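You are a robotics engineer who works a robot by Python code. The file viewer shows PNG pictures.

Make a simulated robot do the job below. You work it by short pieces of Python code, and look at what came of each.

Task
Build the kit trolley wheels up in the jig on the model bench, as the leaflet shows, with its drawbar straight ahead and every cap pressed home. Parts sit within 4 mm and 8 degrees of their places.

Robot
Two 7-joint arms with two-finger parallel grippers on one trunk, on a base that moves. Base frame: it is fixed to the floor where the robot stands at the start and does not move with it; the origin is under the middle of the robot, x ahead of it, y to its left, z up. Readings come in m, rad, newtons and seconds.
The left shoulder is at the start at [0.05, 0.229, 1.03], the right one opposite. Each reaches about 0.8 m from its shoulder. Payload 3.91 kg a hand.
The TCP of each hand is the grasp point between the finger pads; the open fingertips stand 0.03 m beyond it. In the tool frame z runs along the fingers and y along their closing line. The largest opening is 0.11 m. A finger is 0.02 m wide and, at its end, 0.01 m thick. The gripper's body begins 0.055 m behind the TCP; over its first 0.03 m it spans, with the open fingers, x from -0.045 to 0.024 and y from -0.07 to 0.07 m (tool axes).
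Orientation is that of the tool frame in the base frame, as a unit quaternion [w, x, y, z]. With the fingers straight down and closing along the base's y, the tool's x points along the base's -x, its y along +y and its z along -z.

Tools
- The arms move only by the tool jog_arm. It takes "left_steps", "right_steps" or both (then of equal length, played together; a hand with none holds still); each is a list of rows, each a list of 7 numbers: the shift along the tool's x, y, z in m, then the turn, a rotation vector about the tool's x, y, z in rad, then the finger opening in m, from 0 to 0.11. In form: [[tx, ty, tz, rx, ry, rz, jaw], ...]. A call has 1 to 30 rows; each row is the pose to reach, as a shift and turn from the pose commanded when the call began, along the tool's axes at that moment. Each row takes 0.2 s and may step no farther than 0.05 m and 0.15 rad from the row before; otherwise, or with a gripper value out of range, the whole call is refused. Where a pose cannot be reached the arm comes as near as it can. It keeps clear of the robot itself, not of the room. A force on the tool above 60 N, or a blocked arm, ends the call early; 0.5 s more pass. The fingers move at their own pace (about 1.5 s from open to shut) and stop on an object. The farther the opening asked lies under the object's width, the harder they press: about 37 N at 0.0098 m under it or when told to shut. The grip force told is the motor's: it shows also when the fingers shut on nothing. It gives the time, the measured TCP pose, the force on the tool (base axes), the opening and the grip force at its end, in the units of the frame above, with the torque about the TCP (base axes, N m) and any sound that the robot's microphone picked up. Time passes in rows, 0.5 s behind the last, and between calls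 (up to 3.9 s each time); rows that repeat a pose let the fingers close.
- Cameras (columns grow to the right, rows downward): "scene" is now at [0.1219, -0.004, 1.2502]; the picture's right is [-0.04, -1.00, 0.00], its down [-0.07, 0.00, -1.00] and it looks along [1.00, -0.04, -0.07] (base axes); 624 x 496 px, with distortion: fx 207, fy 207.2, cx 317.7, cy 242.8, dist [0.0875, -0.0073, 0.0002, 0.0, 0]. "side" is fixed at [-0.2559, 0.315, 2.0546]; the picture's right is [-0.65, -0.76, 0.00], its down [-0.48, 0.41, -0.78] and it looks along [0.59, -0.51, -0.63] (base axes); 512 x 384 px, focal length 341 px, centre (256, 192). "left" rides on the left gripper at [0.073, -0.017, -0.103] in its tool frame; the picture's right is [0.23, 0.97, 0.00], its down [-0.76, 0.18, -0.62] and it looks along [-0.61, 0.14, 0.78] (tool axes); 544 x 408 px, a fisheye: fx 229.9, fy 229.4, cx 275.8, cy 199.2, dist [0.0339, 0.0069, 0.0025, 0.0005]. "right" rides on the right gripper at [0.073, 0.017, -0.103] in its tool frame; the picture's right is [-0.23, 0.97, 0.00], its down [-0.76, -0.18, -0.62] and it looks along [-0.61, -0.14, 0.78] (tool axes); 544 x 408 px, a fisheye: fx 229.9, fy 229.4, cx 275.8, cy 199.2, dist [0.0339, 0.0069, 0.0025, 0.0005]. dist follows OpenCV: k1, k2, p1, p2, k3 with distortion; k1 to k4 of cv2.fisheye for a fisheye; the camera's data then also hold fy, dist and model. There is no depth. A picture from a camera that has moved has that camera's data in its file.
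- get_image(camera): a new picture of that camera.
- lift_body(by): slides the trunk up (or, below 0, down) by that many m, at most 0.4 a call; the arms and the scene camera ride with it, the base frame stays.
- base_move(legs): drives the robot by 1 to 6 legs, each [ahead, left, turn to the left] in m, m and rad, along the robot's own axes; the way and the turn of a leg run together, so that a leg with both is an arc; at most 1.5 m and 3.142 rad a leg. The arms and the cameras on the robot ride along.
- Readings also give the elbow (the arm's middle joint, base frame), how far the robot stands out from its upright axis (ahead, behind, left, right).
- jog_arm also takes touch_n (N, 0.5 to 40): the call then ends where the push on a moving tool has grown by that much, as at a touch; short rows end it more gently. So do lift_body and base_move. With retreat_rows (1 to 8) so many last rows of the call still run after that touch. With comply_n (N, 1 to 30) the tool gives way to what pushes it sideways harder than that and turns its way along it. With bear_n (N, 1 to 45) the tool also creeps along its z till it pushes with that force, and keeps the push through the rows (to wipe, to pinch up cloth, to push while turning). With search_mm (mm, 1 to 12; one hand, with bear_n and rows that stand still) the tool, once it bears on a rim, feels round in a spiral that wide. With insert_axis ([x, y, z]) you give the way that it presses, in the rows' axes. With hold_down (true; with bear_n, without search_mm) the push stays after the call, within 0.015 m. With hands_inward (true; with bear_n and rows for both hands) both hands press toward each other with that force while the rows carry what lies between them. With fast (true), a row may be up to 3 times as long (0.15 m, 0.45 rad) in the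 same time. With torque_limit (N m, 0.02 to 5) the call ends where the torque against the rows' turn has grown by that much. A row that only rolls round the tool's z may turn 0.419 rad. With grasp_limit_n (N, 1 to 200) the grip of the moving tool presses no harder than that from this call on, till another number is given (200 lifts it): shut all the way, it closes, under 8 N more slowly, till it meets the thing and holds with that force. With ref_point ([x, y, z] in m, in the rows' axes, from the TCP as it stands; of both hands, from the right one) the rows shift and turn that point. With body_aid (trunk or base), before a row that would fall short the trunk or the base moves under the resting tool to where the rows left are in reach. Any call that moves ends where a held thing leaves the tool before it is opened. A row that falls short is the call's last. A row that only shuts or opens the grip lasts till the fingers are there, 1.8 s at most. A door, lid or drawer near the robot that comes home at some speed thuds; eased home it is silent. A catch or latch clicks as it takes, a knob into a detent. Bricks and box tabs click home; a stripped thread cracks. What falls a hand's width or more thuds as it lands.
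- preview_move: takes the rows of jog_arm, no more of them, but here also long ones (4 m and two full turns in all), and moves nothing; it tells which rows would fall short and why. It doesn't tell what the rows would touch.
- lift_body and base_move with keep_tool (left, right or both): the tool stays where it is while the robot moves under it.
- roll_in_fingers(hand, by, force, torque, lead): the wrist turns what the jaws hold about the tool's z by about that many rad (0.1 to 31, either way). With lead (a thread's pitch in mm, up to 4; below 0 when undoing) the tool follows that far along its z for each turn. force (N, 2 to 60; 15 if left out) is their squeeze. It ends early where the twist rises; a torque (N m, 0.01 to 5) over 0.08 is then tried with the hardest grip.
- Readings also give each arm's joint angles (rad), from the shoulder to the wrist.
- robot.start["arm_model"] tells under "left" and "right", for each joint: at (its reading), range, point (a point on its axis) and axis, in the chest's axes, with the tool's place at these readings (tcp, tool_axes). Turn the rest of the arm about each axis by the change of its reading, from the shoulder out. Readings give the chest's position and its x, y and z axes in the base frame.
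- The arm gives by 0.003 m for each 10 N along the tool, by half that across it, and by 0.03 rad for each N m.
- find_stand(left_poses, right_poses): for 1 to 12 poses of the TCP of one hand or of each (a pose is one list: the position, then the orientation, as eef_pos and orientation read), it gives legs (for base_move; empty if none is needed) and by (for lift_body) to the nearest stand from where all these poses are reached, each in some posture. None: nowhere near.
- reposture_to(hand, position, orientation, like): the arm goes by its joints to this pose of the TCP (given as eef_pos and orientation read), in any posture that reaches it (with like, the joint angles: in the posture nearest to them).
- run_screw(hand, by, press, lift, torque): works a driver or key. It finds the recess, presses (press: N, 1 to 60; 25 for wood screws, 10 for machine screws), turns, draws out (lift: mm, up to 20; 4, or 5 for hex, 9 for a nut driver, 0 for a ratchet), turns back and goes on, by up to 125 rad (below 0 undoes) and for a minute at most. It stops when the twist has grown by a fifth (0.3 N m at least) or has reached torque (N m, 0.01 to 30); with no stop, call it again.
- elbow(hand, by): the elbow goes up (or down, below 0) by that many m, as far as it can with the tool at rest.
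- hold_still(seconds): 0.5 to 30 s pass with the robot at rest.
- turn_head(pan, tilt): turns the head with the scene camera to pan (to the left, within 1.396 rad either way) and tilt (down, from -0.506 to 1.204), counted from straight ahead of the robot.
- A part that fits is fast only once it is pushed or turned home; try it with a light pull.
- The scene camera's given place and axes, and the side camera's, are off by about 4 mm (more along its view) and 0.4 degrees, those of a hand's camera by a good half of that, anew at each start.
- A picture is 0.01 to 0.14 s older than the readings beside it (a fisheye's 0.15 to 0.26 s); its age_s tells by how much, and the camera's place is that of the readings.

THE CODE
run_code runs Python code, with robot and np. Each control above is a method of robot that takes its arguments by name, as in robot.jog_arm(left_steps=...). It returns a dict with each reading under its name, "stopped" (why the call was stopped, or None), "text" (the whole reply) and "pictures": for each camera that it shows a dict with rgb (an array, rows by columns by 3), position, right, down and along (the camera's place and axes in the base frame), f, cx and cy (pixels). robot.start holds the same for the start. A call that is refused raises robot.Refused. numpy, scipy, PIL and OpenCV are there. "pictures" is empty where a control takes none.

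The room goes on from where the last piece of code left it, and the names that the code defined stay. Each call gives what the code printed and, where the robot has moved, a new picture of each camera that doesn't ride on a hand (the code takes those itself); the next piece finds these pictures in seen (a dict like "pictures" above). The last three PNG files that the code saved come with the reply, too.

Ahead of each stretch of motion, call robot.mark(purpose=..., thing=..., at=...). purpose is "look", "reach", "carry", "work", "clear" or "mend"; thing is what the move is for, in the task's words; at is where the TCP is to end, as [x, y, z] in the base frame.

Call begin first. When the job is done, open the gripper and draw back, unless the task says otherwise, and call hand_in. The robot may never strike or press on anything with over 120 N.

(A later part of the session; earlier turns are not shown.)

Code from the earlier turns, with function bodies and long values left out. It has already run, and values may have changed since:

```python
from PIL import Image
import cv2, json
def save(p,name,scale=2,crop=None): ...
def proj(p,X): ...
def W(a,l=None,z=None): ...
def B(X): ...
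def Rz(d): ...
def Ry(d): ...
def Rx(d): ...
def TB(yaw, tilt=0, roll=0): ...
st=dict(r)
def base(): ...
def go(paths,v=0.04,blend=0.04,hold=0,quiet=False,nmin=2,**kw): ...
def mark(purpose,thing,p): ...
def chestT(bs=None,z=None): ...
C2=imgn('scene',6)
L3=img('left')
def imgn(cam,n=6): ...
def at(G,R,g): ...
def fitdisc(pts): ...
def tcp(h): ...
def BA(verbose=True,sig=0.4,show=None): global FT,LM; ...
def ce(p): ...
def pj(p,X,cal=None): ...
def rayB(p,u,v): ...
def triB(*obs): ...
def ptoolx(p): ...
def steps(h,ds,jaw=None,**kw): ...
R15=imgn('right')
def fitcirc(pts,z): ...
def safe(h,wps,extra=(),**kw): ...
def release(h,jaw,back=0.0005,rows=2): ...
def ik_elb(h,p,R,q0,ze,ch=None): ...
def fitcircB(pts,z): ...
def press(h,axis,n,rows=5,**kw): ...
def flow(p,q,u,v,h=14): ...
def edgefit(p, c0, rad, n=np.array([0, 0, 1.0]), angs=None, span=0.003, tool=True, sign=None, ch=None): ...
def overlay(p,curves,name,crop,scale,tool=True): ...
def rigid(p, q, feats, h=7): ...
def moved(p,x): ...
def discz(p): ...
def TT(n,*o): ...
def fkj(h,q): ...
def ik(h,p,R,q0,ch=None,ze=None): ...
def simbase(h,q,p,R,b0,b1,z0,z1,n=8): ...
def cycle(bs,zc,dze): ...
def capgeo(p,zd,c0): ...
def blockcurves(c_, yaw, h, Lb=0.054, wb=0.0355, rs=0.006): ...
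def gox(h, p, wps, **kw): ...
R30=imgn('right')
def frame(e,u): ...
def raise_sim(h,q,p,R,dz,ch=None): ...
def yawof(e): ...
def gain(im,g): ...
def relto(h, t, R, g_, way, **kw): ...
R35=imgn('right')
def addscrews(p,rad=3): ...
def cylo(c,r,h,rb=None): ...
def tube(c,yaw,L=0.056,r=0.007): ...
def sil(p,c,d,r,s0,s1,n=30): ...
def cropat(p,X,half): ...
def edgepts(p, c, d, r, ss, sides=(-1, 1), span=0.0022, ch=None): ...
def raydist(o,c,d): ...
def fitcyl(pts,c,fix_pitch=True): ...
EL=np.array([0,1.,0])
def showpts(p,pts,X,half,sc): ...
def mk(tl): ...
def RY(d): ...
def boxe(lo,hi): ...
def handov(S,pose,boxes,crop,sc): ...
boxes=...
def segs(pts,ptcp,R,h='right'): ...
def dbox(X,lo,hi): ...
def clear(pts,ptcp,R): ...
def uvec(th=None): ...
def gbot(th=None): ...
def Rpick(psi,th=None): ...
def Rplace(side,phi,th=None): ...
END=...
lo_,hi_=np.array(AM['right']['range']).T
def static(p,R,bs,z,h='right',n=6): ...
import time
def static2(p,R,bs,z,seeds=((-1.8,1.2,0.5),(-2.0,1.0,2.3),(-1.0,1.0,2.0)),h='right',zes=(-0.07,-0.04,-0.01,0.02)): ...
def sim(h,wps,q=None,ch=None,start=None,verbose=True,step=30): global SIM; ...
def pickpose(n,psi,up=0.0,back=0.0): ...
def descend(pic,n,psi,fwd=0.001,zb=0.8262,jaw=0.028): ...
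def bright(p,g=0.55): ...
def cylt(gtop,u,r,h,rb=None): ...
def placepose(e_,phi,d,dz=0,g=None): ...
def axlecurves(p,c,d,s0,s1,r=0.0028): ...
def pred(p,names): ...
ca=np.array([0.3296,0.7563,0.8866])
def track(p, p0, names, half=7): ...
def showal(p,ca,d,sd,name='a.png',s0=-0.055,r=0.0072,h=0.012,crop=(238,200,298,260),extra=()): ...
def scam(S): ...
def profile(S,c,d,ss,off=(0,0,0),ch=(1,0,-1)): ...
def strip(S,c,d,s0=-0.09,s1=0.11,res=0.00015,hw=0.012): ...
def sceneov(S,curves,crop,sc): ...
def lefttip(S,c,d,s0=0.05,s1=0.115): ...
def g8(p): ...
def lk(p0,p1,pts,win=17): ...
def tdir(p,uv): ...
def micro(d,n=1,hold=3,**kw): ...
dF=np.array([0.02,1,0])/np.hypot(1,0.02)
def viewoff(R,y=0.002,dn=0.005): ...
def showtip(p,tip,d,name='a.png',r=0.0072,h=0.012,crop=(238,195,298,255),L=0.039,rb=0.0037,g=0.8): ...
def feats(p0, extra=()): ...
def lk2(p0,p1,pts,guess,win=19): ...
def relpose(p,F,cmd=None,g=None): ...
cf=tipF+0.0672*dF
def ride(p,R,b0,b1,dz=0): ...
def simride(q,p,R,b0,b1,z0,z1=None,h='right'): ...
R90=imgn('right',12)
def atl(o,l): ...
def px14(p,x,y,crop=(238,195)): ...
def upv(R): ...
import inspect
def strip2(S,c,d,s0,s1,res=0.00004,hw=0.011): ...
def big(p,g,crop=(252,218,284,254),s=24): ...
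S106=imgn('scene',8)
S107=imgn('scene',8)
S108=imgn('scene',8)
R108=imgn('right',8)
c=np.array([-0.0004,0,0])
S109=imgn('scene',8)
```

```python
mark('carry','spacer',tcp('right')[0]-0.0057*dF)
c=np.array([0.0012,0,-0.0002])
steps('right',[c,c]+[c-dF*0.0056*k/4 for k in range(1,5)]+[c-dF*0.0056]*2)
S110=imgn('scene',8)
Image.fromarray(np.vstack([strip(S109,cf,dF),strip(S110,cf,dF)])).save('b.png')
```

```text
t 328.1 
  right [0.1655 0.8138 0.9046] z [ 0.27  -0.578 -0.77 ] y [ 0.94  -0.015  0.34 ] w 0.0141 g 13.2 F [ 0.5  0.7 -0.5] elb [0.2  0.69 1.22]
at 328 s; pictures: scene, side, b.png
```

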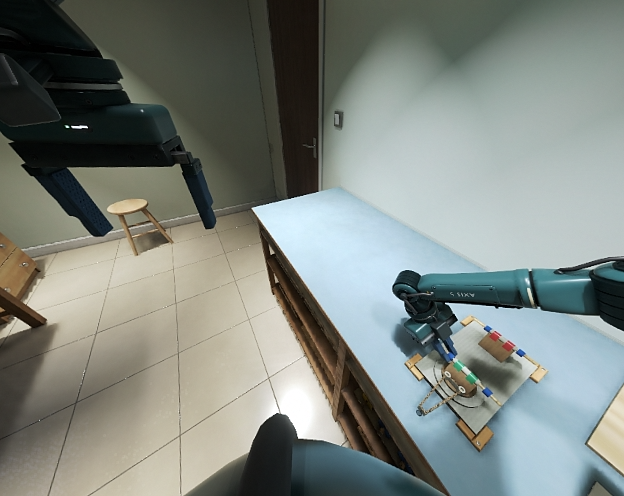

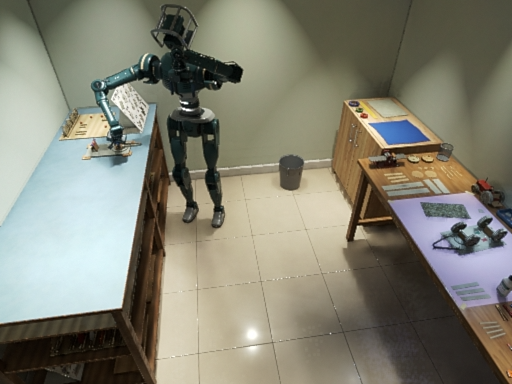

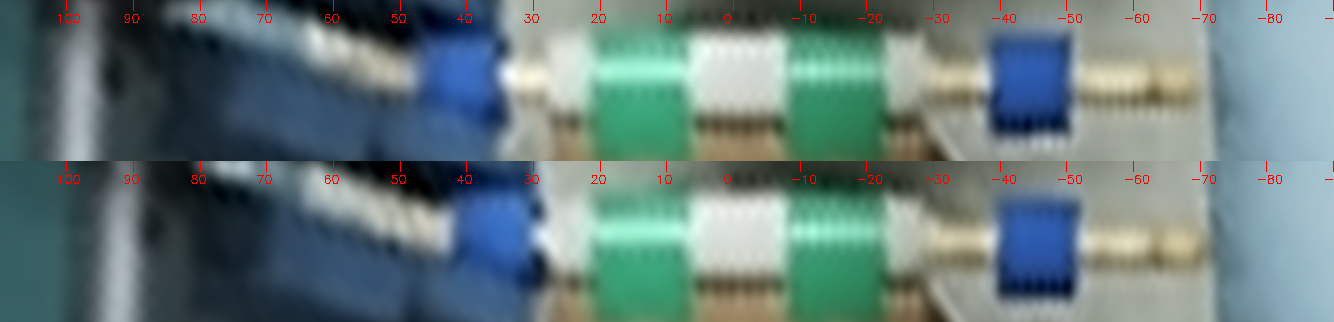

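```python
def leafview(p,res=0.0004):
    o=np.array([0.045,0,0.825]);u=np.array([0.15,0,0.265]);Lu=np.linalg.norm(u);u/=Lu
    ss=np.arange(Lu+0.01,-0.01,-res);ls=np.arange(0.563,0.117,-res)
    X=o+ss[:,None,None]*u+ls[None,:,None]*np.array([0,1,0])
    uv=proj(p,W(X.reshape(-1,3))).reshape(len(ss),len(ls),2).astype(np.float32)
    im=p['sh'] if 'sh' in p else p['rgb']
    return cv2.remap(im,uv[...,0],uv[...,1],cv2.INTER_CUBIC),np.linalg.norm(uv[0,0]-uv[0,-1])
for n in ['L1','C1','C2','L3','C3','C4','R4']:
    try: print(n,leafview(globals()[n],0.004)[1])
    except Exception as e: print(n,e)
Image.fromarray(leafview(L3,0.0003)[0]).save('a.png')
Image.fromarray(leafview(C2,0.0003)[0]).save('b.png')
# pictures closest to the wheels
best=[]
for k in range(4,109):
    p=globals().get('R%d'%k)
    if isinstance(p,dict) and 'position' in p:
        c=B(p['position']);best.append((round(float(np.linalg.norm(c-LM['w2'])),3),k,c.round(2)))
print(sorted(best,key=lambda x:x[0])[:12])
print({k:v for k,v in LM.items()})
```

```text
L1 172.41081
C1 176.03665
C2 247.1264
L3 117.31588
C3 175.94234
C4 3.993062e+06
R4 894.3599
[(0.137, 15, array([0.46, 0.43, 0.96])), (0.146, 90, array([0.47, 0.41, 0.98])), (0.153, 35, array([0.48, 0.34, 0.95])), (0.155, 14, array([0.46, 0.43, 0.99])), (0.166, 89, array([0.46, 0.41, 0.99])), (0.172, 34, array([0.48, 0.35, 0.99])), (0.197, 30, array([0.41, 0.35, 0.96])), (0.203, 43, array([0.37, 0.41, 0.94])), (0.213, 42, array([0.37, 0.42, 0.97])), (0.221, 81, array([0.39, 0.34, 0.97])), (0.222, 6, array([0.38, 0.53, 0.95])), (0.226, 29, array([0.4 , 0.35, 1.  ]))]
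{'pFL': array([0.1074, 0.8309, 0.8312]), 'pFR': array([0.1071, 0.6828, 0.8309]), 'pBR': array([0.381 , 0.6825, 0.831 ]), 'sFL': array([0.0989, 0.8413, 0.8275]), 'sFR': array([0.0985, 0.6734, 0.8275]), 'sBR': array([0.3911, 0.6734, 0.8277]), 'kbase': array([0.169 , 0.7567, 0.8312]), 'disc': array([0.4778, 0.5099, 0.8439]), 'sl1': array([0.4211, 0.5569, 0.8431]), 'sl2': array([0.4209, 0.5229, 0.8431]), 'w1': array([0.5615, 0.5198, 0.8662]), 'w2': array([0.5615, 0.4325, 0.866 ]), 'w3': array([0.5613, 0.3449, 0.8662]), 'w4': array([0.5612, 0.2575, 0.8662]), 'b1': array([0.4051, 0.4946, 0.8381]), 'wood': array([0.4379, 0.362 , 0.8333]), 'yel': array([0.3319, 0.4911, 0.8375]), 'red1': array([0.3212, 0.4428, 0.8374]), 'red2': array([0.514 , 0.354 , 0.8374]), 'red3': array([0.4601, 0.2714, 0.8374]), 'b3': array([0.4349, 0.2955, 0.8386]), 'red4': array([0.3796, 0.2701, 0.8375]), 'pg1': array([0.4571, 0.3866, 0.8454]), 'pg2': array([0.4592, 0.3598, 0.8451]), 'pg3': array([0.4231, 0.3894, 0.8452]), 'pg4': array([0.4169, 0.364 , 0.8454]), 'sBL': array([0.3911, 0.841 , 0.8276]), 'pBL': array([0.3801, 0.8305, 0.831 ]), 'ktop': array([0.169 , 0.7566, 0.8502]), 'rpL': array([0.3301, 0.7778, 0.8312]), 'rpR': array([0.33  , 0.7352, 0.8313]), 'rpRt': array([0.33  , 0.7351, 0.842 ]), 'b2': array([0.5291, 0.3971, 0.8379]), 'rpLt': array([0.33  , 0.7777, 0.8421]), 'b4': array([0.5185, 0.2311, 0.8383]), 'rFL': array([0.503 , 0.3322, 0.8285]), 'rFR': array([0.4877, 0.2793, 0.8282]), 'gA': array([0.4857, 0.2494, 0.8287]), 'gB': array([0.4306, 0.2502, 0.8282]), 'a1L': array([0.355 , 0.3618, 0.8433]), 'a1R': array([0.3521, 0.2272, 0.8435]), 'a2L': array([0.3205, 0.3617, 0.8433]), 'pBR2': array([0.3814, 0.6837, 0.8296]), 'pFR2': array([0.1076, 0.684 , 0.8291])}
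at 328 s; pictures: a.png, b.png
```

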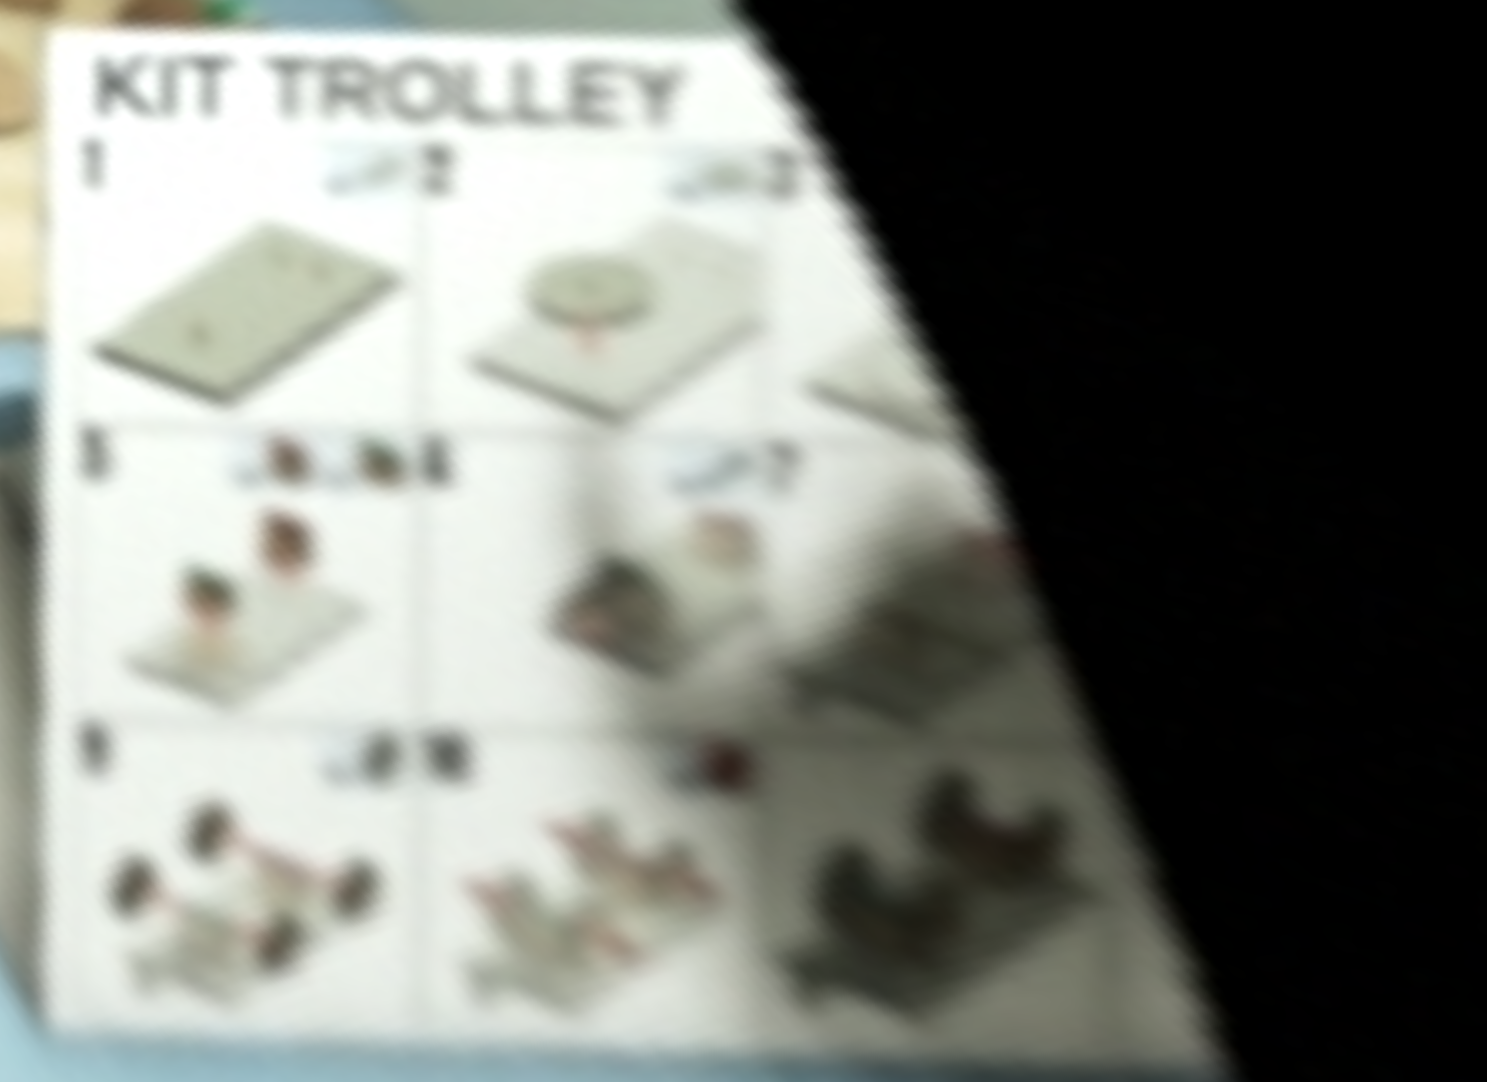

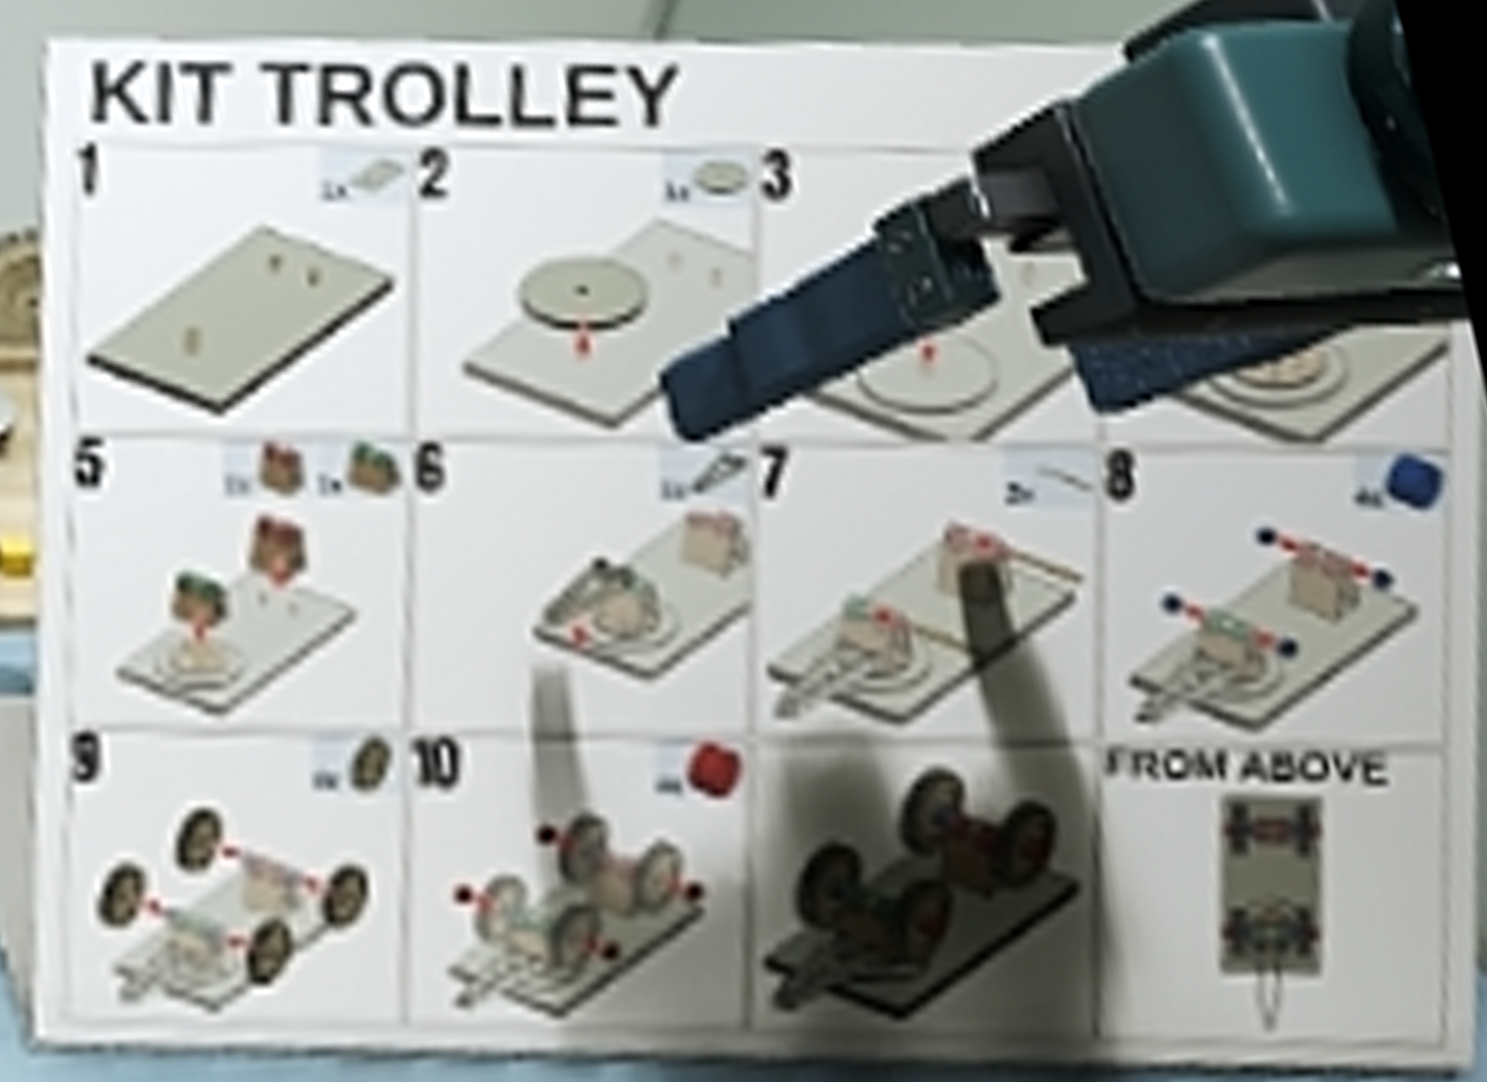

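```python
def faceview(p,a,lr,zr,res=0.0002,g=1.0):
    ls=np.arange(lr[1],lr[0],-res);zs=np.arange(zr[1],zr[0],-res)
    Z,L_=np.meshgrid(zs,ls,indexing='ij');X=np.stack([np.full_like(Z,a),L_,Z],-1)
    uv=pj(p,X.reshape(-1,3)).reshape(*Z.shape,2).astype(np.float32)
    im=cv2.remap(p['sh'],uv[...,0],uv[...,1],cv2.INTER_CUBIC).copy()
    for z in np.arange(np.ceil(zr[0]/0.01)*0.01,zr[1],0.01):
        y=int(round((zr[1]-z)/res));cv2.line(im,(0,y),(10,y),(255,0,0),1);cv2.putText(im,'%.2f'%z,(12,y+4),0,.38,(255,0,0))
    for l in np.arange(np.ceil(lr[0]/0.01)*0.01,lr[1],0.01):
        x=int(round((lr[1]-l)/res));cv2.line(im,(x,0),(x,10),(255,0,0),1);cv2.putText(im,'%.2f'%l,(x-14,22),0,.38,(255,0,0))
    return im
ims=[faceview(p,0.5615,(0.20,0.58),(0.82,0.92),0.00025) for p in (R15,R35,R90)]
Image.fromarray(np.vstack(ims)).save('a.png')
Image.fromarray(np.vstack([np.hstack([R15['sh'][::-1,::-1],R35['sh'][::-1,::-1]]),np.hstack([R90['sh'][::-1,::-1],R30['sh'][::-1,::-1]])])).resize((1632,1224),Image.BICUBIC).save('b.png')
```

```text
at 328 s; pictures: a.png, b.png
```

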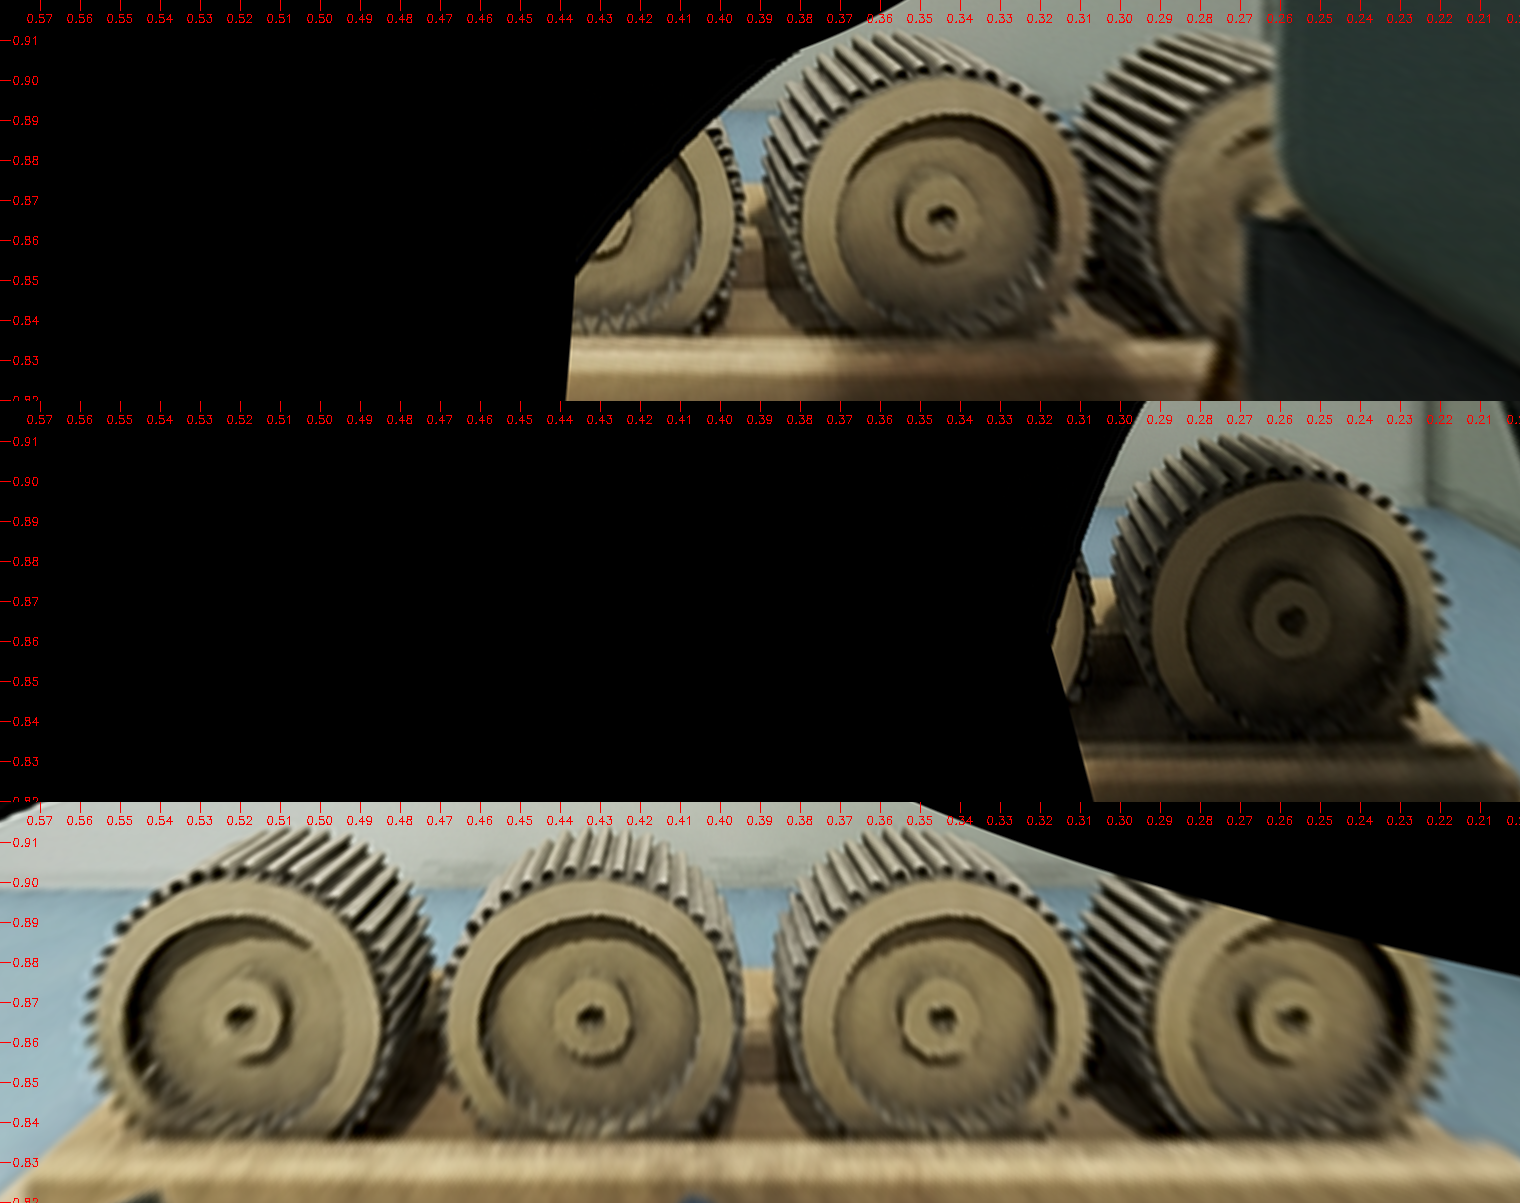

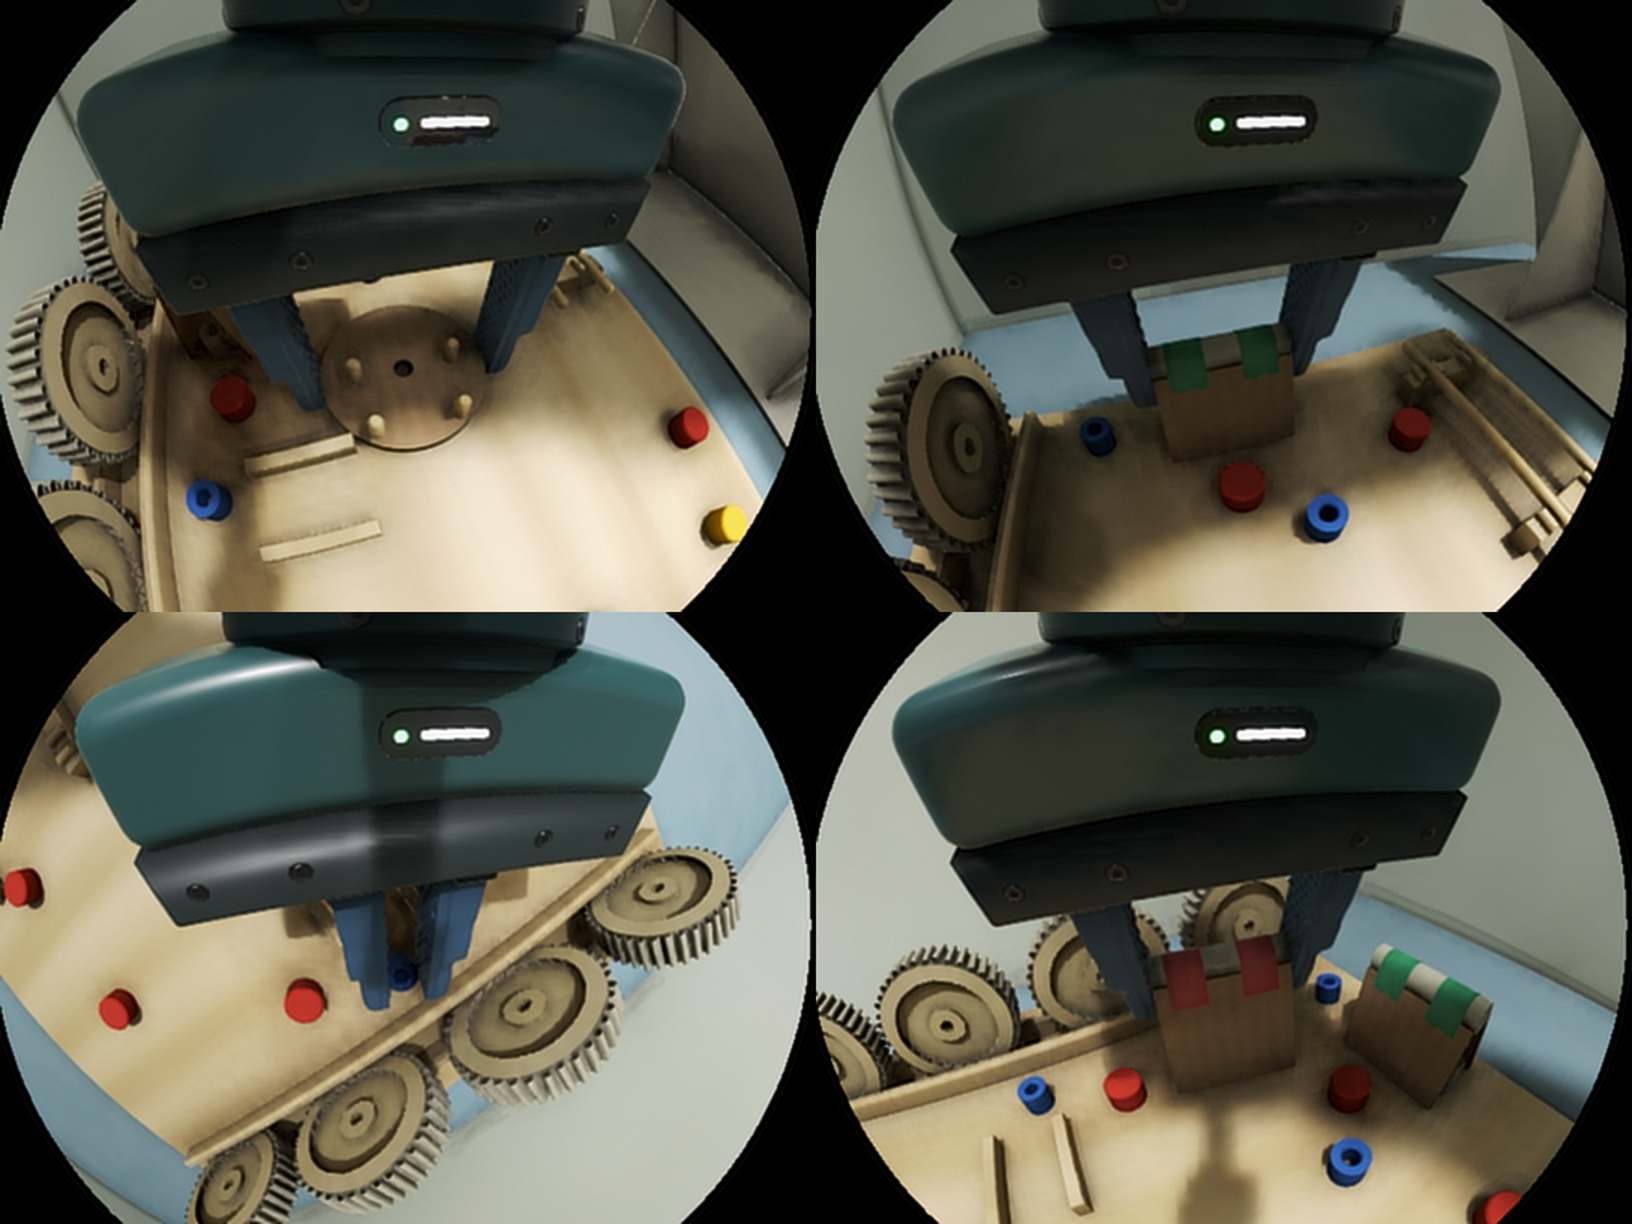

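```python
print({k:v for k,v in st.items() if k not in('text','pictures')})
pts=fkj('right',np.array(st['right_joint angles']))[2];print(np.linalg.norm(pts[3]-pts[1]),np.linalg.norm(pts[5]-pts[3]),lo_,hi_)
for q4 in(0.2,0.3,0.45,0.6):
    q=np.array(st['right_joint angles']);q[3]=q4;t_,R_,pts,_=fkj('right',q);print(q4,np.linalg.norm(pts[5]-pts[1]),(t_-pts[5])@R_,pts[1])
print(boxes);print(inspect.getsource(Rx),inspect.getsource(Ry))
```

```text
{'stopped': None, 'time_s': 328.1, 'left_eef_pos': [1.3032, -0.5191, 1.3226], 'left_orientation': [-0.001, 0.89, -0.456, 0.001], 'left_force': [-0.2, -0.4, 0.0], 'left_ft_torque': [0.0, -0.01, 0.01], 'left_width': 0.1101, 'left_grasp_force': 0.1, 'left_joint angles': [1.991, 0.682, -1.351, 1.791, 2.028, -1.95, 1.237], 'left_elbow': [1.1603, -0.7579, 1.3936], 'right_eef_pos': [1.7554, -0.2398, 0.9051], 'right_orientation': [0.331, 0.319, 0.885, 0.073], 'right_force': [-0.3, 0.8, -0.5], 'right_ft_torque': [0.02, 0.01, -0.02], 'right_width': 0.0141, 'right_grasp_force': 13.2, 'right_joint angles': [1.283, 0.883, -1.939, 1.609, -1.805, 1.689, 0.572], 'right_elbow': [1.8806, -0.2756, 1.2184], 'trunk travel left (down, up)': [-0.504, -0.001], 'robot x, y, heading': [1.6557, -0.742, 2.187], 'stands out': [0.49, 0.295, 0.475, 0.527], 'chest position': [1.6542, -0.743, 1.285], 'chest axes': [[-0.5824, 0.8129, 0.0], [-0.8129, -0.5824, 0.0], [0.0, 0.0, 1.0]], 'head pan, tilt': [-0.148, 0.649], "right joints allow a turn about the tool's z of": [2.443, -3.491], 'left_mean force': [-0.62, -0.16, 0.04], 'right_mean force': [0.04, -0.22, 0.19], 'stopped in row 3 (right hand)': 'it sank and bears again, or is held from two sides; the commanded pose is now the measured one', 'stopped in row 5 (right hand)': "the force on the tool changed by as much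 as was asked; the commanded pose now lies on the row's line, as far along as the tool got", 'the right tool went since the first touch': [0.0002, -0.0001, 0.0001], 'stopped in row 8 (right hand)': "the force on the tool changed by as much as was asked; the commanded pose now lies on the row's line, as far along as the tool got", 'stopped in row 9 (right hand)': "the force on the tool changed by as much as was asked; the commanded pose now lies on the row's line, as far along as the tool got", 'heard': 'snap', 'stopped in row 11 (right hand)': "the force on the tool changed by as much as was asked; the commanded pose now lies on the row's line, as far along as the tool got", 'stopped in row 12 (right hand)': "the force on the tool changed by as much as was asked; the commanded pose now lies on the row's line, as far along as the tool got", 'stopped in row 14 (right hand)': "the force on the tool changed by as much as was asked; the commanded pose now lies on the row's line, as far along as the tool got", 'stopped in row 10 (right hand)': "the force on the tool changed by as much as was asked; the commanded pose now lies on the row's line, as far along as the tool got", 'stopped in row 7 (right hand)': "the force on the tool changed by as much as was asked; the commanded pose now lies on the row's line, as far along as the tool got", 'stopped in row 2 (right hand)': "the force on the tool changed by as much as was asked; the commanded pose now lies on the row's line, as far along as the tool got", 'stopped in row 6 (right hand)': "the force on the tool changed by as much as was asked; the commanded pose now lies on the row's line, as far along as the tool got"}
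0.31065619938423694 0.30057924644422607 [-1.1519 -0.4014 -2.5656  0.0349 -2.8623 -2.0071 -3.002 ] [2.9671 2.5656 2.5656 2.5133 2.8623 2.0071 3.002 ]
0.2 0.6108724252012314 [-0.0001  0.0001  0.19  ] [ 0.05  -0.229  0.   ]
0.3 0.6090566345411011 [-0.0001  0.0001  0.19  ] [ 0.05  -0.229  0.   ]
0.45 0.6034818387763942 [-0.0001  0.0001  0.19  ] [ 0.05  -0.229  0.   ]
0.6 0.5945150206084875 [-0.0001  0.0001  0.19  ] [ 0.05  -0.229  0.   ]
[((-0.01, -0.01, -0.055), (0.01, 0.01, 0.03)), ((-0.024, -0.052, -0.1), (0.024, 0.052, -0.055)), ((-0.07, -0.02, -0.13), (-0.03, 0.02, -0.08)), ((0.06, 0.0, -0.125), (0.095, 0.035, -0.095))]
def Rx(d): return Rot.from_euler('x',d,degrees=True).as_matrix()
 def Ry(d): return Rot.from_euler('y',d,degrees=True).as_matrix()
at 328 s; pictures: none, as the robot has not moved
```

```python
WA=0.5685;RHO=0.018;gw=np.array([0,0,0.03+RHO])
def wc(n): return np.array([WA,LM[n][1],0.8661])
def Rwp(yaw,th,tau): return RY(-tau)@Rx(th)@TB(yaw)     # th>0: fingers point to +l
def need_tau(n,bs,z,th,dmax=0.592):
    ch=chestT(bs,z);S_=ch[0]+ch[1]@[0.05,-0.229,0]
    for tau in np.arange(0,30,0.5):
        R=Rwp(90,th,tau)
        if np.linalg.norm(wc(n)-R[:,2]*(0.19+gw[2])-S_)<=dmax: return tau
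    return 99
print(Rwp(90,20,10)[:,2],Rwp(90,0,0)[:,0])
for bs in [(-0.308,0.63,67.6),(-0.308,0.52,70),(-0.308,0.52,78),(-0.308,0.47,70),(-0.308,0.42,75),(-0.308,0.38,70),(-0.308,0.38,80)]:
    for z in(1.28,1.2,1.14):
        print(bs,z,[min((need_tau(n,bs,z,th),th) for th in(-30,-15,0,15,30)) for n in('w1','w2','w3','w4')],[need_tau(n,bs,z,0) for n in('w1','w2','w3','w4')])
```

```text
[ 0.1632  0.342  -0.9254] [-0. -1.  0.]
(-0.308, 0.63, 67.6) 1.28 [(np.float64(22.5), 0), (np.float64(26.0), -15), (99, -30), (99, -30)] [np.float64(22.5), np.float64(28.5), 99, 99]
(-0.308, 0.63, 67.6) 1.2 [(np.float64(16.5), -15), (np.float64(19.0), -15), (np.float64(25.0), -30), (99, -30)] [np.float64(16.5), np.float64(21.5), 99, 99]
(-0.308, 0.63, 67.6) 1.14 [(np.float64(14.5), -15), (np.float64(16.5), -15), (np.float64(21.0), -30), (np.float64(29.5), -30)] [np.float64(14.5), np.float64(19.0), np.float64(28.0), 99]
(-0.308, 0.52, 70) 1.28 [(np.float64(21.0), 0), (np.float64(21.5), 0), (np.float64(24.5), -15), (99, -30)] [np.float64(21.0), np.float64(21.5), np.float64(27.0), 99]
(-0.308, 0.52, 70) 1.2 [(np.float64(15.5), 0), (np.float64(16.0), -15), (np.float64(18.0), -15), (np.float64(23.5), -30)] [np.float64(15.5), np.float64(16.0), np.float64(20.0), np.float64(29.0)]
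(-0.308, 0.52, 70) 1.14 [(np.float64(13.5), 0), (np.float64(14.0), -15), (np.float64(15.5), -15), (np.float64(19.5), -30)] [np.float64(13.5), np.float64(14.0), np.float64(18.0), np.float64(25.5)]
(-0.308, 0.52, 78) 1.28 [(np.float64(20.5), 0), (np.float64(22.0), -15), (np.float64(26.0), -15), (99, -30)] [np.float64(20.5), np.float64(22.5), np.float64(29.5), 99]
(-0.308, 0.52, 78) 1.2 [(np.float64(14.5), 0), (np.float64(16.0), -15), (np.float64(19.0), -15), (np.float64(25.5), -30)] [np.float64(14.5), np.float64(16.5), np.float64(22.0), 99]
(-0.308, 0.52, 78) 1.14 [(np.float64(13.0), 0), (np.float64(13.5), -15), (np.float64(16.5), -30), (np.float64(21.5), -30)] [np.float64(13.0), np.float64(14.5), np.float64(19.5), np.float64(29.5)]
(-0.308, 0.47, 70) 1.28 [(np.float64(22.5), 0), (np.float64(21.0), 0), (np.float64(23.0), -15), (np.float64(27.0), -15)] [np.float64(22.5), np.float64(21.0), np.float64(23.5), 99]
(-0.308, 0.47, 70) 1.2 [(np.float64(16.5), 0), (np.float64(15.0), 0), (np.float64(16.5), -15), (np.float64(19.5), -15)] [np.float64(16.5), np.float64(15.0), np.float64(17.0), np.float64(23.0)]
(-0.308, 0.47, 70) 1.14 [(np.float64(14.0), 15), (np.float64(13.5), 0), (np.float64(14.0), -15), (np.float64(17.0), -15)] [np.float64(14.5), np.float64(13.5), np.float64(15.0), np.float64(20.5)]
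(-0.308, 0.42, 75) 1.28 [(np.float64(22.5), 15), (np.float64(20.5), 0), (np.float64(21.5), 0), (np.float64(24.5), -15)] [np.float64(23.5), np.float64(20.5), np.float64(21.5), np.float64(27.0)]
(-0.308, 0.42, 75) 1.2 [(np.float64(16.0), 15), (np.float64(15.0), 0), (np.float64(15.5), -15), (np.float64(17.5), -15)] [np.float64(17.5), np.float64(15.0), np.float64(15.5), np.float64(20.0)]
(-0.308, 0.42, 75) 1.14 [(np.float64(14.0), 15), (np.float64(13.0), 0), (np.float64(13.5), -15), (np.float64(15.5), -15)] [np.float64(15.5), np.float64(13.0), np.float64(13.5), np.float64(18.0)]
(-0.308, 0.38, 70) 1.28 [(np.float64(26.0), 15), (np.float64(23.0), 0), (np.float64(21.0), 0), (np.float64(23.0), -15)] [np.float64(29.5), np.float64(23.0), np.float64(21.0), np.float64(23.0)]
(-0.308, 0.38, 70) 1.2 [(np.float64(19.0), 15), (np.float64(16.5), 15), (np.float64(15.0), 0), (np.float64(16.5), -15)] [np.float64(22.0), np.float64(17.0), np.float64(15.0), np.float64(17.0)]
(-0.308, 0.38, 70) 1.14 [(np.float64(16.5), 15), (np.float64(14.0), 15), (np.float64(13.5), 0), (np.float64(14.0), -15)] [np.float64(20.0), np.float64(15.0), np.float64(13.5), np.float64(15.0)]
(-0.308, 0.38, 80) 1.28 [(np.float64(23.5), 15), (np.float64(21.0), 0), (np.float64(21.0), 0), (np.float64(23.5), -15)] [np.float64(25.0), np.float64(21.0), np.float64(21.0), np.float64(25.0)]
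(-0.308, 0.38, 80) 1.2 [(np.float64(17.0), 15), (np.float64(15.0), 0), (np.float64(15.0), 0), (np.float64(17.0), -15)] [np.float64(18.5), np.float64(15.0), np.float64(15.0), np.float64(18.5)]
(-0.308, 0.38, 80) 1.14 [(np.float64(14.5), 15), (np.float64(13.0), 0), (np.float64(13.0), 0), (np.float64(14.5), -15)] [np.float64(16.5), np.float64(13.0), np.float64(13.0), np.float64(16.5)]
at 328 s; pictures: none, as the robot has not moved
```

```python
print(END)
EW={'RR':(np.array([0.3296,0.7565,0.8866]),1),'RL':(np.array([0.3296,0.7565,0.8866]),-1),'FR':(np.array([0.1692,0.7575,0.8866]),1),'FL':(np.array([0.1692,0.7575,0.8866]),-1)}
def wplace(e,yaw,phi,s,dz=0,g=None):
    c,sd=EW[e];R=RY(phi)@TB(yaw);return at(c+[0,-s*sd,dz],R,gw if g is None else g),R
def wpick(n,yaw,th,tau,up=0):
    R=Rwp(yaw,th,tau);return at(wc(n)+[0,0,up],R,gw),R
SE=((-1.8,1.2,0.5),(-2.0,1.0,2.3),(-1.0,1.0,2.0),(-1.8,1.2,-1.5))
t0=time.time()
for bs,z in [((-0.308,0.52,70),1.2),((-0.308,0.39,70),1.2)]:
    print(bs,z)
    for n in (('w1','w2') if bs[1]>0.45 else ('w3','w4')):
        for yaw in(90,-90):
            th={'w1':0,'w2':-10,'w3':0,'w4':-10}[n];tau=need_tau(n,bs,z,th)
            print(' ',n,yaw,tau,static2(*wpick(n,yaw,th,tau),bs,z,SE))
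print(time.time()-t0)
```

```text
{'RR': (array([0.33 , 0.729, 0.886]), 1), 'RL': (array([0.3295, 0.785 , 0.886 ]), -1), 'FR': (array([0.1685, 0.7295, 0.886 ]), 1), 'FL': (array([0.17  , 0.7855, 0.886 ]), -1)}
(-0.308, 0.52, 70) 1.2
  w1 90 15.5 (0.025, 'leaf', 0.046, 0.2, array([ 1.6,  1.4, -2.2,  0.6, -1.2,  1. ,  2. ]), array([0.23, 0.44, 1.19]))
  w1 -90 15.5 (0.025, 'leaf', 0.046, 0.2, array([ 1.6,  1.4, -2.2,  0.7, -1.2,  1. , -1.2]), array([0.23, 0.44, 1.19]))
  w2 90 15.5 (0.024, 'leaf', 0.043, 0.19, array([ 1.6,  1.5, -2.2,  0.6, -1.3,  1. ,  2. ]), array([0.23, 0.42, 1.19]))
  w2 -90 15.5 (0.024, 'leaf', 0.043, 0.19, array([ 1.6,  1.5, -2.2,  0.6, -1.3,  1. , -1.2]), array([0.23, 0.42, 1.19]))
(-0.308, 0.39, 70) 1.2
  w3 90 15.0 (0.023, 'leaf', 0.044, 0.18, array([ 1.6,  1.5, -2.2,  0.6, -1.1,  1. ,  1.9]), array([0.23, 0.29, 1.19]))
  w3 -90 15.0 (0.024, 'leaf', 0.044, 0.19, array([ 1.6,  1.5, -2.2,  0.6, -1.1,  1. , -1.3]), array([0.23, 0.29, 1.19]))
  w4 90 16.5 (0.025, 'leaf', 0.041, 0.2, array([ 1.6,  1.6, -2.2,  0.6, -1.3,  1. ,  1.9]), array([0.22, 0.26, 1.19]))
  w4 -90 16.5 (0.025, 'leaf', 0.041, 0.2, array([ 1.6,  1.6, -2.2,  0.6, -1.3,  1. , -1.2]), array([0.22, 0.26, 1.19]))
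2.3306920528411865
at 328 s; pictures: none, as the robot has not moved
```

```python
t0=time.time()
for bs,z in [((-0.308,0.52,70),1.2),((-0.308,0.39,70),1.2),((-0.308,0.39,70),1.27)]:
    print(bs,z)
    for e in EW:
        for yaw in(0,180):
            o=[]
            for phi in(-30,-15,0,15,30):
                r1=static2(*wplace(e,yaw,phi,0.09),bs,z,SE[:1]+SE[3:] if yaw==0 else SE[:3],zes=(-0.04,0.0,0.04,0.08))
                o.append((phi,r1[0],r1[1][:2],None if r1[4] is None else r1[4][4:].tolist()))
            print(' ',e,yaw,[x for x in o if x[1]>0.015])
print(time.time()-t0)
```

```text
(-0.308, 0.52, 70) 1.2
  RR 0 [(-30, 0.034, 'le', [-2.2, 1.1, -1.1]), (-15, 0.04, 'le', [-1.8, 1.1, -1.6]), (0, 0.04, 'le', [-1.6, 1.3, -1.9]), (15, 0.04, 'le', [-1.2, 1.4, -2.1]), (30, 0.04, 'le', [-0.9, 1.6, -2.4])]
  RR 180 [(-30, 0.034, 'le', [-2.2, 1.1, 2.0]), (-15, 0.04, 'le', [-1.8, 1.1, 1.6]), (0, 0.04, 'le', [-1.6, 1.3, 1.3]), (15, 0.04, 'le', [-1.2, 1.4, 1.0]), (30, 0.04, 'le', [-0.9, 1.6, 0.7])]
  RL 0 [(-30, 0.04, 'le', [-2.1, 1.3, -1.3]), (-15, 0.04, 'le', [-1.8, 1.3, -1.6]), (0, 0.04, 'le', [-1.4, 1.3, -1.9]), (15, 0.021, 'le', [-1.4, 1.6, -2.2])]
  RL 180 [(-30, 0.04, 'le', [-2.1, 1.3, 1.9]), (-15, 0.04, 'le', [-1.8, 1.3, 1.6]), (0, 0.04, 'le', [-1.4, 1.3, 1.3]), (15, 0.02, 'le', [-0.8, 1.4, 0.9])]
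  FR 0 [(-15, 0.02, 'le', [-2.0, 1.2, -0.9]), (0, 0.036, 'le', [-1.6, 1.0, -1.3]), (15, 0.04, 'le', [-1.2, 1.0, -1.7]), (30, 0.04, 'le', [-0.9, 1.2, -2.0])]
  FR 180 [(-15, 0.02, 'le', [-2.1, 1.5, 2.1]), (0, 0.036, 'le', [-1.6, 1.0, 1.8]), (15, 0.04, 'le', [-1.2, 1.0, 1.4]), (30, 0.04, 'le', [-0.9, 1.2, 1.2])]
  FL 0 [(-30, 0.04, 'le', [-2.1, 1.6, -0.8]), (-15, 0.04, 'le', [-1.9, 1.4, -1.0]), (0, 0.04, 'le', [-1.6, 1.3, -1.3]), (15, 0.04, 'le', [-1.2, 1.3, -1.6]), (30, 0.04, 'le', [-0.9, 1.3, -1.9])]
  FL 180 [(-30, 0.04, 'le', [-2.1, 1.6, 2.3]), (-15, 0.04, 'le', [-1.9, 1.4, 2.1]), (0, 0.04, 'le', [-1.6, 1.3, 1.8]), (15, 0.04, 'le', [-1.2, 1.3, 1.5]), (30, 0.04, 'le', [-0.9, 1.3, 1.2])]
(-0.308, 0.39, 70) 1.2
  RR 0 [(-15, 0.04, 'le', [-1.8, 1.3, -1.5]), (0, 0.04, 'le', [-1.5, 1.3, -1.8]), (15, 0.04, 'le', [-1.1, 1.4, -2.2])]
  RR 180 [(-15, 0.04, 'le', [-1.8, 1.3, 1.6]), (0, 0.04, 'le', [-1.5, 1.3, 1.3]), (15, 0.04, 'le', [-1.1, 1.4, 1.0])]
  RL 0 [(-30, 0.04, 'le', [-1.7, 1.2, -1.5])]
  RL 180 [(-30, 0.04, 'le', [-1.7, 1.2, 1.6])]
  FR 0 [(-30, 0.04, 'le', [-2.1, 1.5, -0.7]), (-15, 0.04, 'le', [-1.8, 1.3, -1.0]), (0, 0.034, 'le', [-1.5, 1.2, -1.3]), (15, 0.035, 'le', [-1.2, 1.2, -1.6]), (30, 0.04, 'le', [-0.9, 1.3, -1.9])]
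  FR 180 [(-30, 0.04, 'le', [-2.1, 1.5, 2.4]), (-15, 0.04, 'le', [-1.8, 1.3, 2.2]), (0, 0.034, 'le', [-1.5, 1.2, 1.9]), (15, 0.035, 'le', [-1.2, 1.2, 1.5]), (30, 0.04, 'le', [-0.9, 1.3, 1.3])]
  FL 0 [(-30, 0.04, 'le', [-1.9, 1.4, -1.0]), (-15, 0.04, 'le', [-1.7, 1.4, -1.3]), (0, 0.04, 'le', [-1.4, 1.3, -1.5]), (15, 0.034, 'le', [-0.8, 1.3, -1.9])]
  FL 180 [(-30, 0.04, 'le', [-1.9, 1.4, 2.1]), (-15, 0.04, 'le', [-1.7, 1.4, 1.9]), (0, 0.04, 'le', [-1.4, 1.3, 1.6]), (15, 0.034, 'le', [-0.8, 1.3, 1.3])]
(-0.308, 0.39, 70) 1.27
  RR 0 [(-30, 0.03, 'le', [-2.1, 1.1, -1.1]), (-15, 0.04, 'le', [-1.9, 1.2, -1.5]), (0, 0.04, 'le', [-1.5, 1.2, -1.9]), (15, 0.037, 'le', [-0.9, 1.3, -2.3])]
  RR 180 [(-30, 0.03, 'le', [-2.1, 1.1, 2.0]), (-15, 0.04, 'le', [-1.9, 1.2, 1.6]), (0, 0.04, 'le', [-1.5, 1.2, 1.3]), (15, 0.037, 'le', [-0.9, 1.3, 0.9])]
  RL 0 [(-30, 0.023, 'le', [-1.7, 1.0, -1.5])]
  RL 180 [(-30, 0.022, 'le', [-1.7, 1.0, 1.6])]
  FR 0 [(-30, 0.04, 'le', [-2.3, 1.5, -0.7]), (-15, 0.04, 'le', [-2.1, 1.3, -1.0]), (0, 0.04, 'le', [-1.6, 1.1, -1.3]), (15, 0.04, 'le', [-1.2, 1.0, -1.7]), (30, 0.04, 'le', [-1.0, 1.2, -1.9])]
  FR 180 [(-30, 0.04, 'le', [-2.3, 1.5, 2.4]), (-15, 0.04, 'le', [-2.0, 1.3, 2.2]), (0, 0.04, 'le', [-1.6, 1.1, 1.9]), (15, 0.04, 'le', [-1.2, 1.0, 1.5]), (30, 0.04, 'le', [-1.0, 1.2, 1.2])]
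  FL 0 [(-30, 0.04, 'ob', [-2.0, 1.3, -1.0]), (-15, 0.04, 'le', [-1.7, 1.2, -1.3]), (0, 0.04, 'le', [-1.4, 1.2, -1.6]), (15, 0.016, 'le', [-0.8, 1.2, -2.0])]
  FL 180 [(-30, 0.04, 'ob', [-2.0, 1.3, 2.1]), (-15, 0.04, 'le', [-1.7, 1.2, 1.9]), (0, 0.04, 'le', [-1.4, 1.2, 1.6]), (15, 0.016, 'le', [-0.8, 1.2, 1.2])]
7.294270277023315
at 328 s; pictures: none, as the robot has not moved
```

```python
t,R=tcp('right');b0=base();print(b0)
b1=(-0.308,0.44,70.)
Rr=Rz(-2.4)@Rwp(90,15,15)
pr=np.array([0.44,0.66,1.08])
wps=[(t-0.03*R[:,2]+[0,0,0.005],R,0.024),(np.array([0.22,0.82,1.0]),RY(-10)@TB(-130,15),0.04),(np.array([0.34,0.75,1.06]),RY(-10)@TB(170,0),0.04),(pr,Rr,0.04)]
q=sim('right',wps)
z0=chestT()[0][2]
p1,R1_=simride(q,pr,Rr,b0,b1,z0)
p2,R2_=simride(q,p1,R1_,b1,b1,z0,1.2)
ch=chestT(b1,1.2)
print(need_tau('w1',b1,1.2,15),need_tau('w2',b1,1.2,0),need_tau('w3',b1,1.2,-10),need_tau('w4',b1,1.2,-20))
pk,Rk=wpick('w1',90,15,16)
q2=sim('right',[(pk-0.05*Rk[:,2],Rk),(pk,Rk)],q=q,ch=ch,start=(p2,R2_))
```

```text
(np.float64(-0.3119772307649375), np.float64(0.6297388724576567), np.float64(67.60586979511103))
right err 0.0000 {'leaf': 0.121, 'wall': 0.295, 'back': 0.205, 'bench': 0.106, 'obj': 0.052} margin 0.27 dq 0.06 q4 1.50 q6 1.12 q [ 1.6   1.87 -1.68  1.5  -1.59  1.12  2.39] elb [0.17 0.41 1.28]
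ride {'leaf': 0.131, 'wall': 0.122, 'back': 0.203, 'bench': 0.29, 'obj': 0.23} -> [0.442 0.502 1.08 ]
ride {'leaf': 0.047, 'wall': 0.122, 'back': 0.203, 'bench': 0.205, 'obj': 0.167} -> [0.442 0.502 0.995]
17.0 15.5 15.5 18.0
right err 0.0000 {'leaf': 0.036, 'wall': 0.127, 'back': 0.09, 'bench': 0.12, 'obj': 0.049} margin 0.57 dq 0.18 q4 0.61 q6 0.89 q [ 1.38  1.39 -1.95  0.61 -0.92  0.89  1.81] elb [0.23 0.37 1.18]
at 328 s; pictures: none, as the robot has not moved
```

```python
mark('clear','spacer',wps[0][0])
release('right',0.024,back=0.0,rows=2)
mark('reach','wheel',pr)
go({'right':wps},v=0.035)
S111=imgn('scene',8)
Image.fromarray(np.vstack([strip(S110,cf,dF),strip(S111,cf,dF),strip(S111,ca,EL)])).save('b.png')
```

```text
t 328.9 
  right [0.1655 0.8138 0.9046] z [ 0.27  -0.578 -0.77 ] y [ 0.94  -0.015  0.34 ] w 0.0237 g 0.0 F [ 0.1 -0.5  0.4] elb [0.2  0.69 1.22]
t 337.2 
  right [0.4385 0.6589 1.081 ] z [ 0.264  0.244 -0.933] y [-0.964  0.043 -0.262] w 0.0399 g 0.0 F [-0.2  0.1 -0.7] elb [0.17 0.41 1.27]
at 337 s; pictures: scene, side, b.png
```

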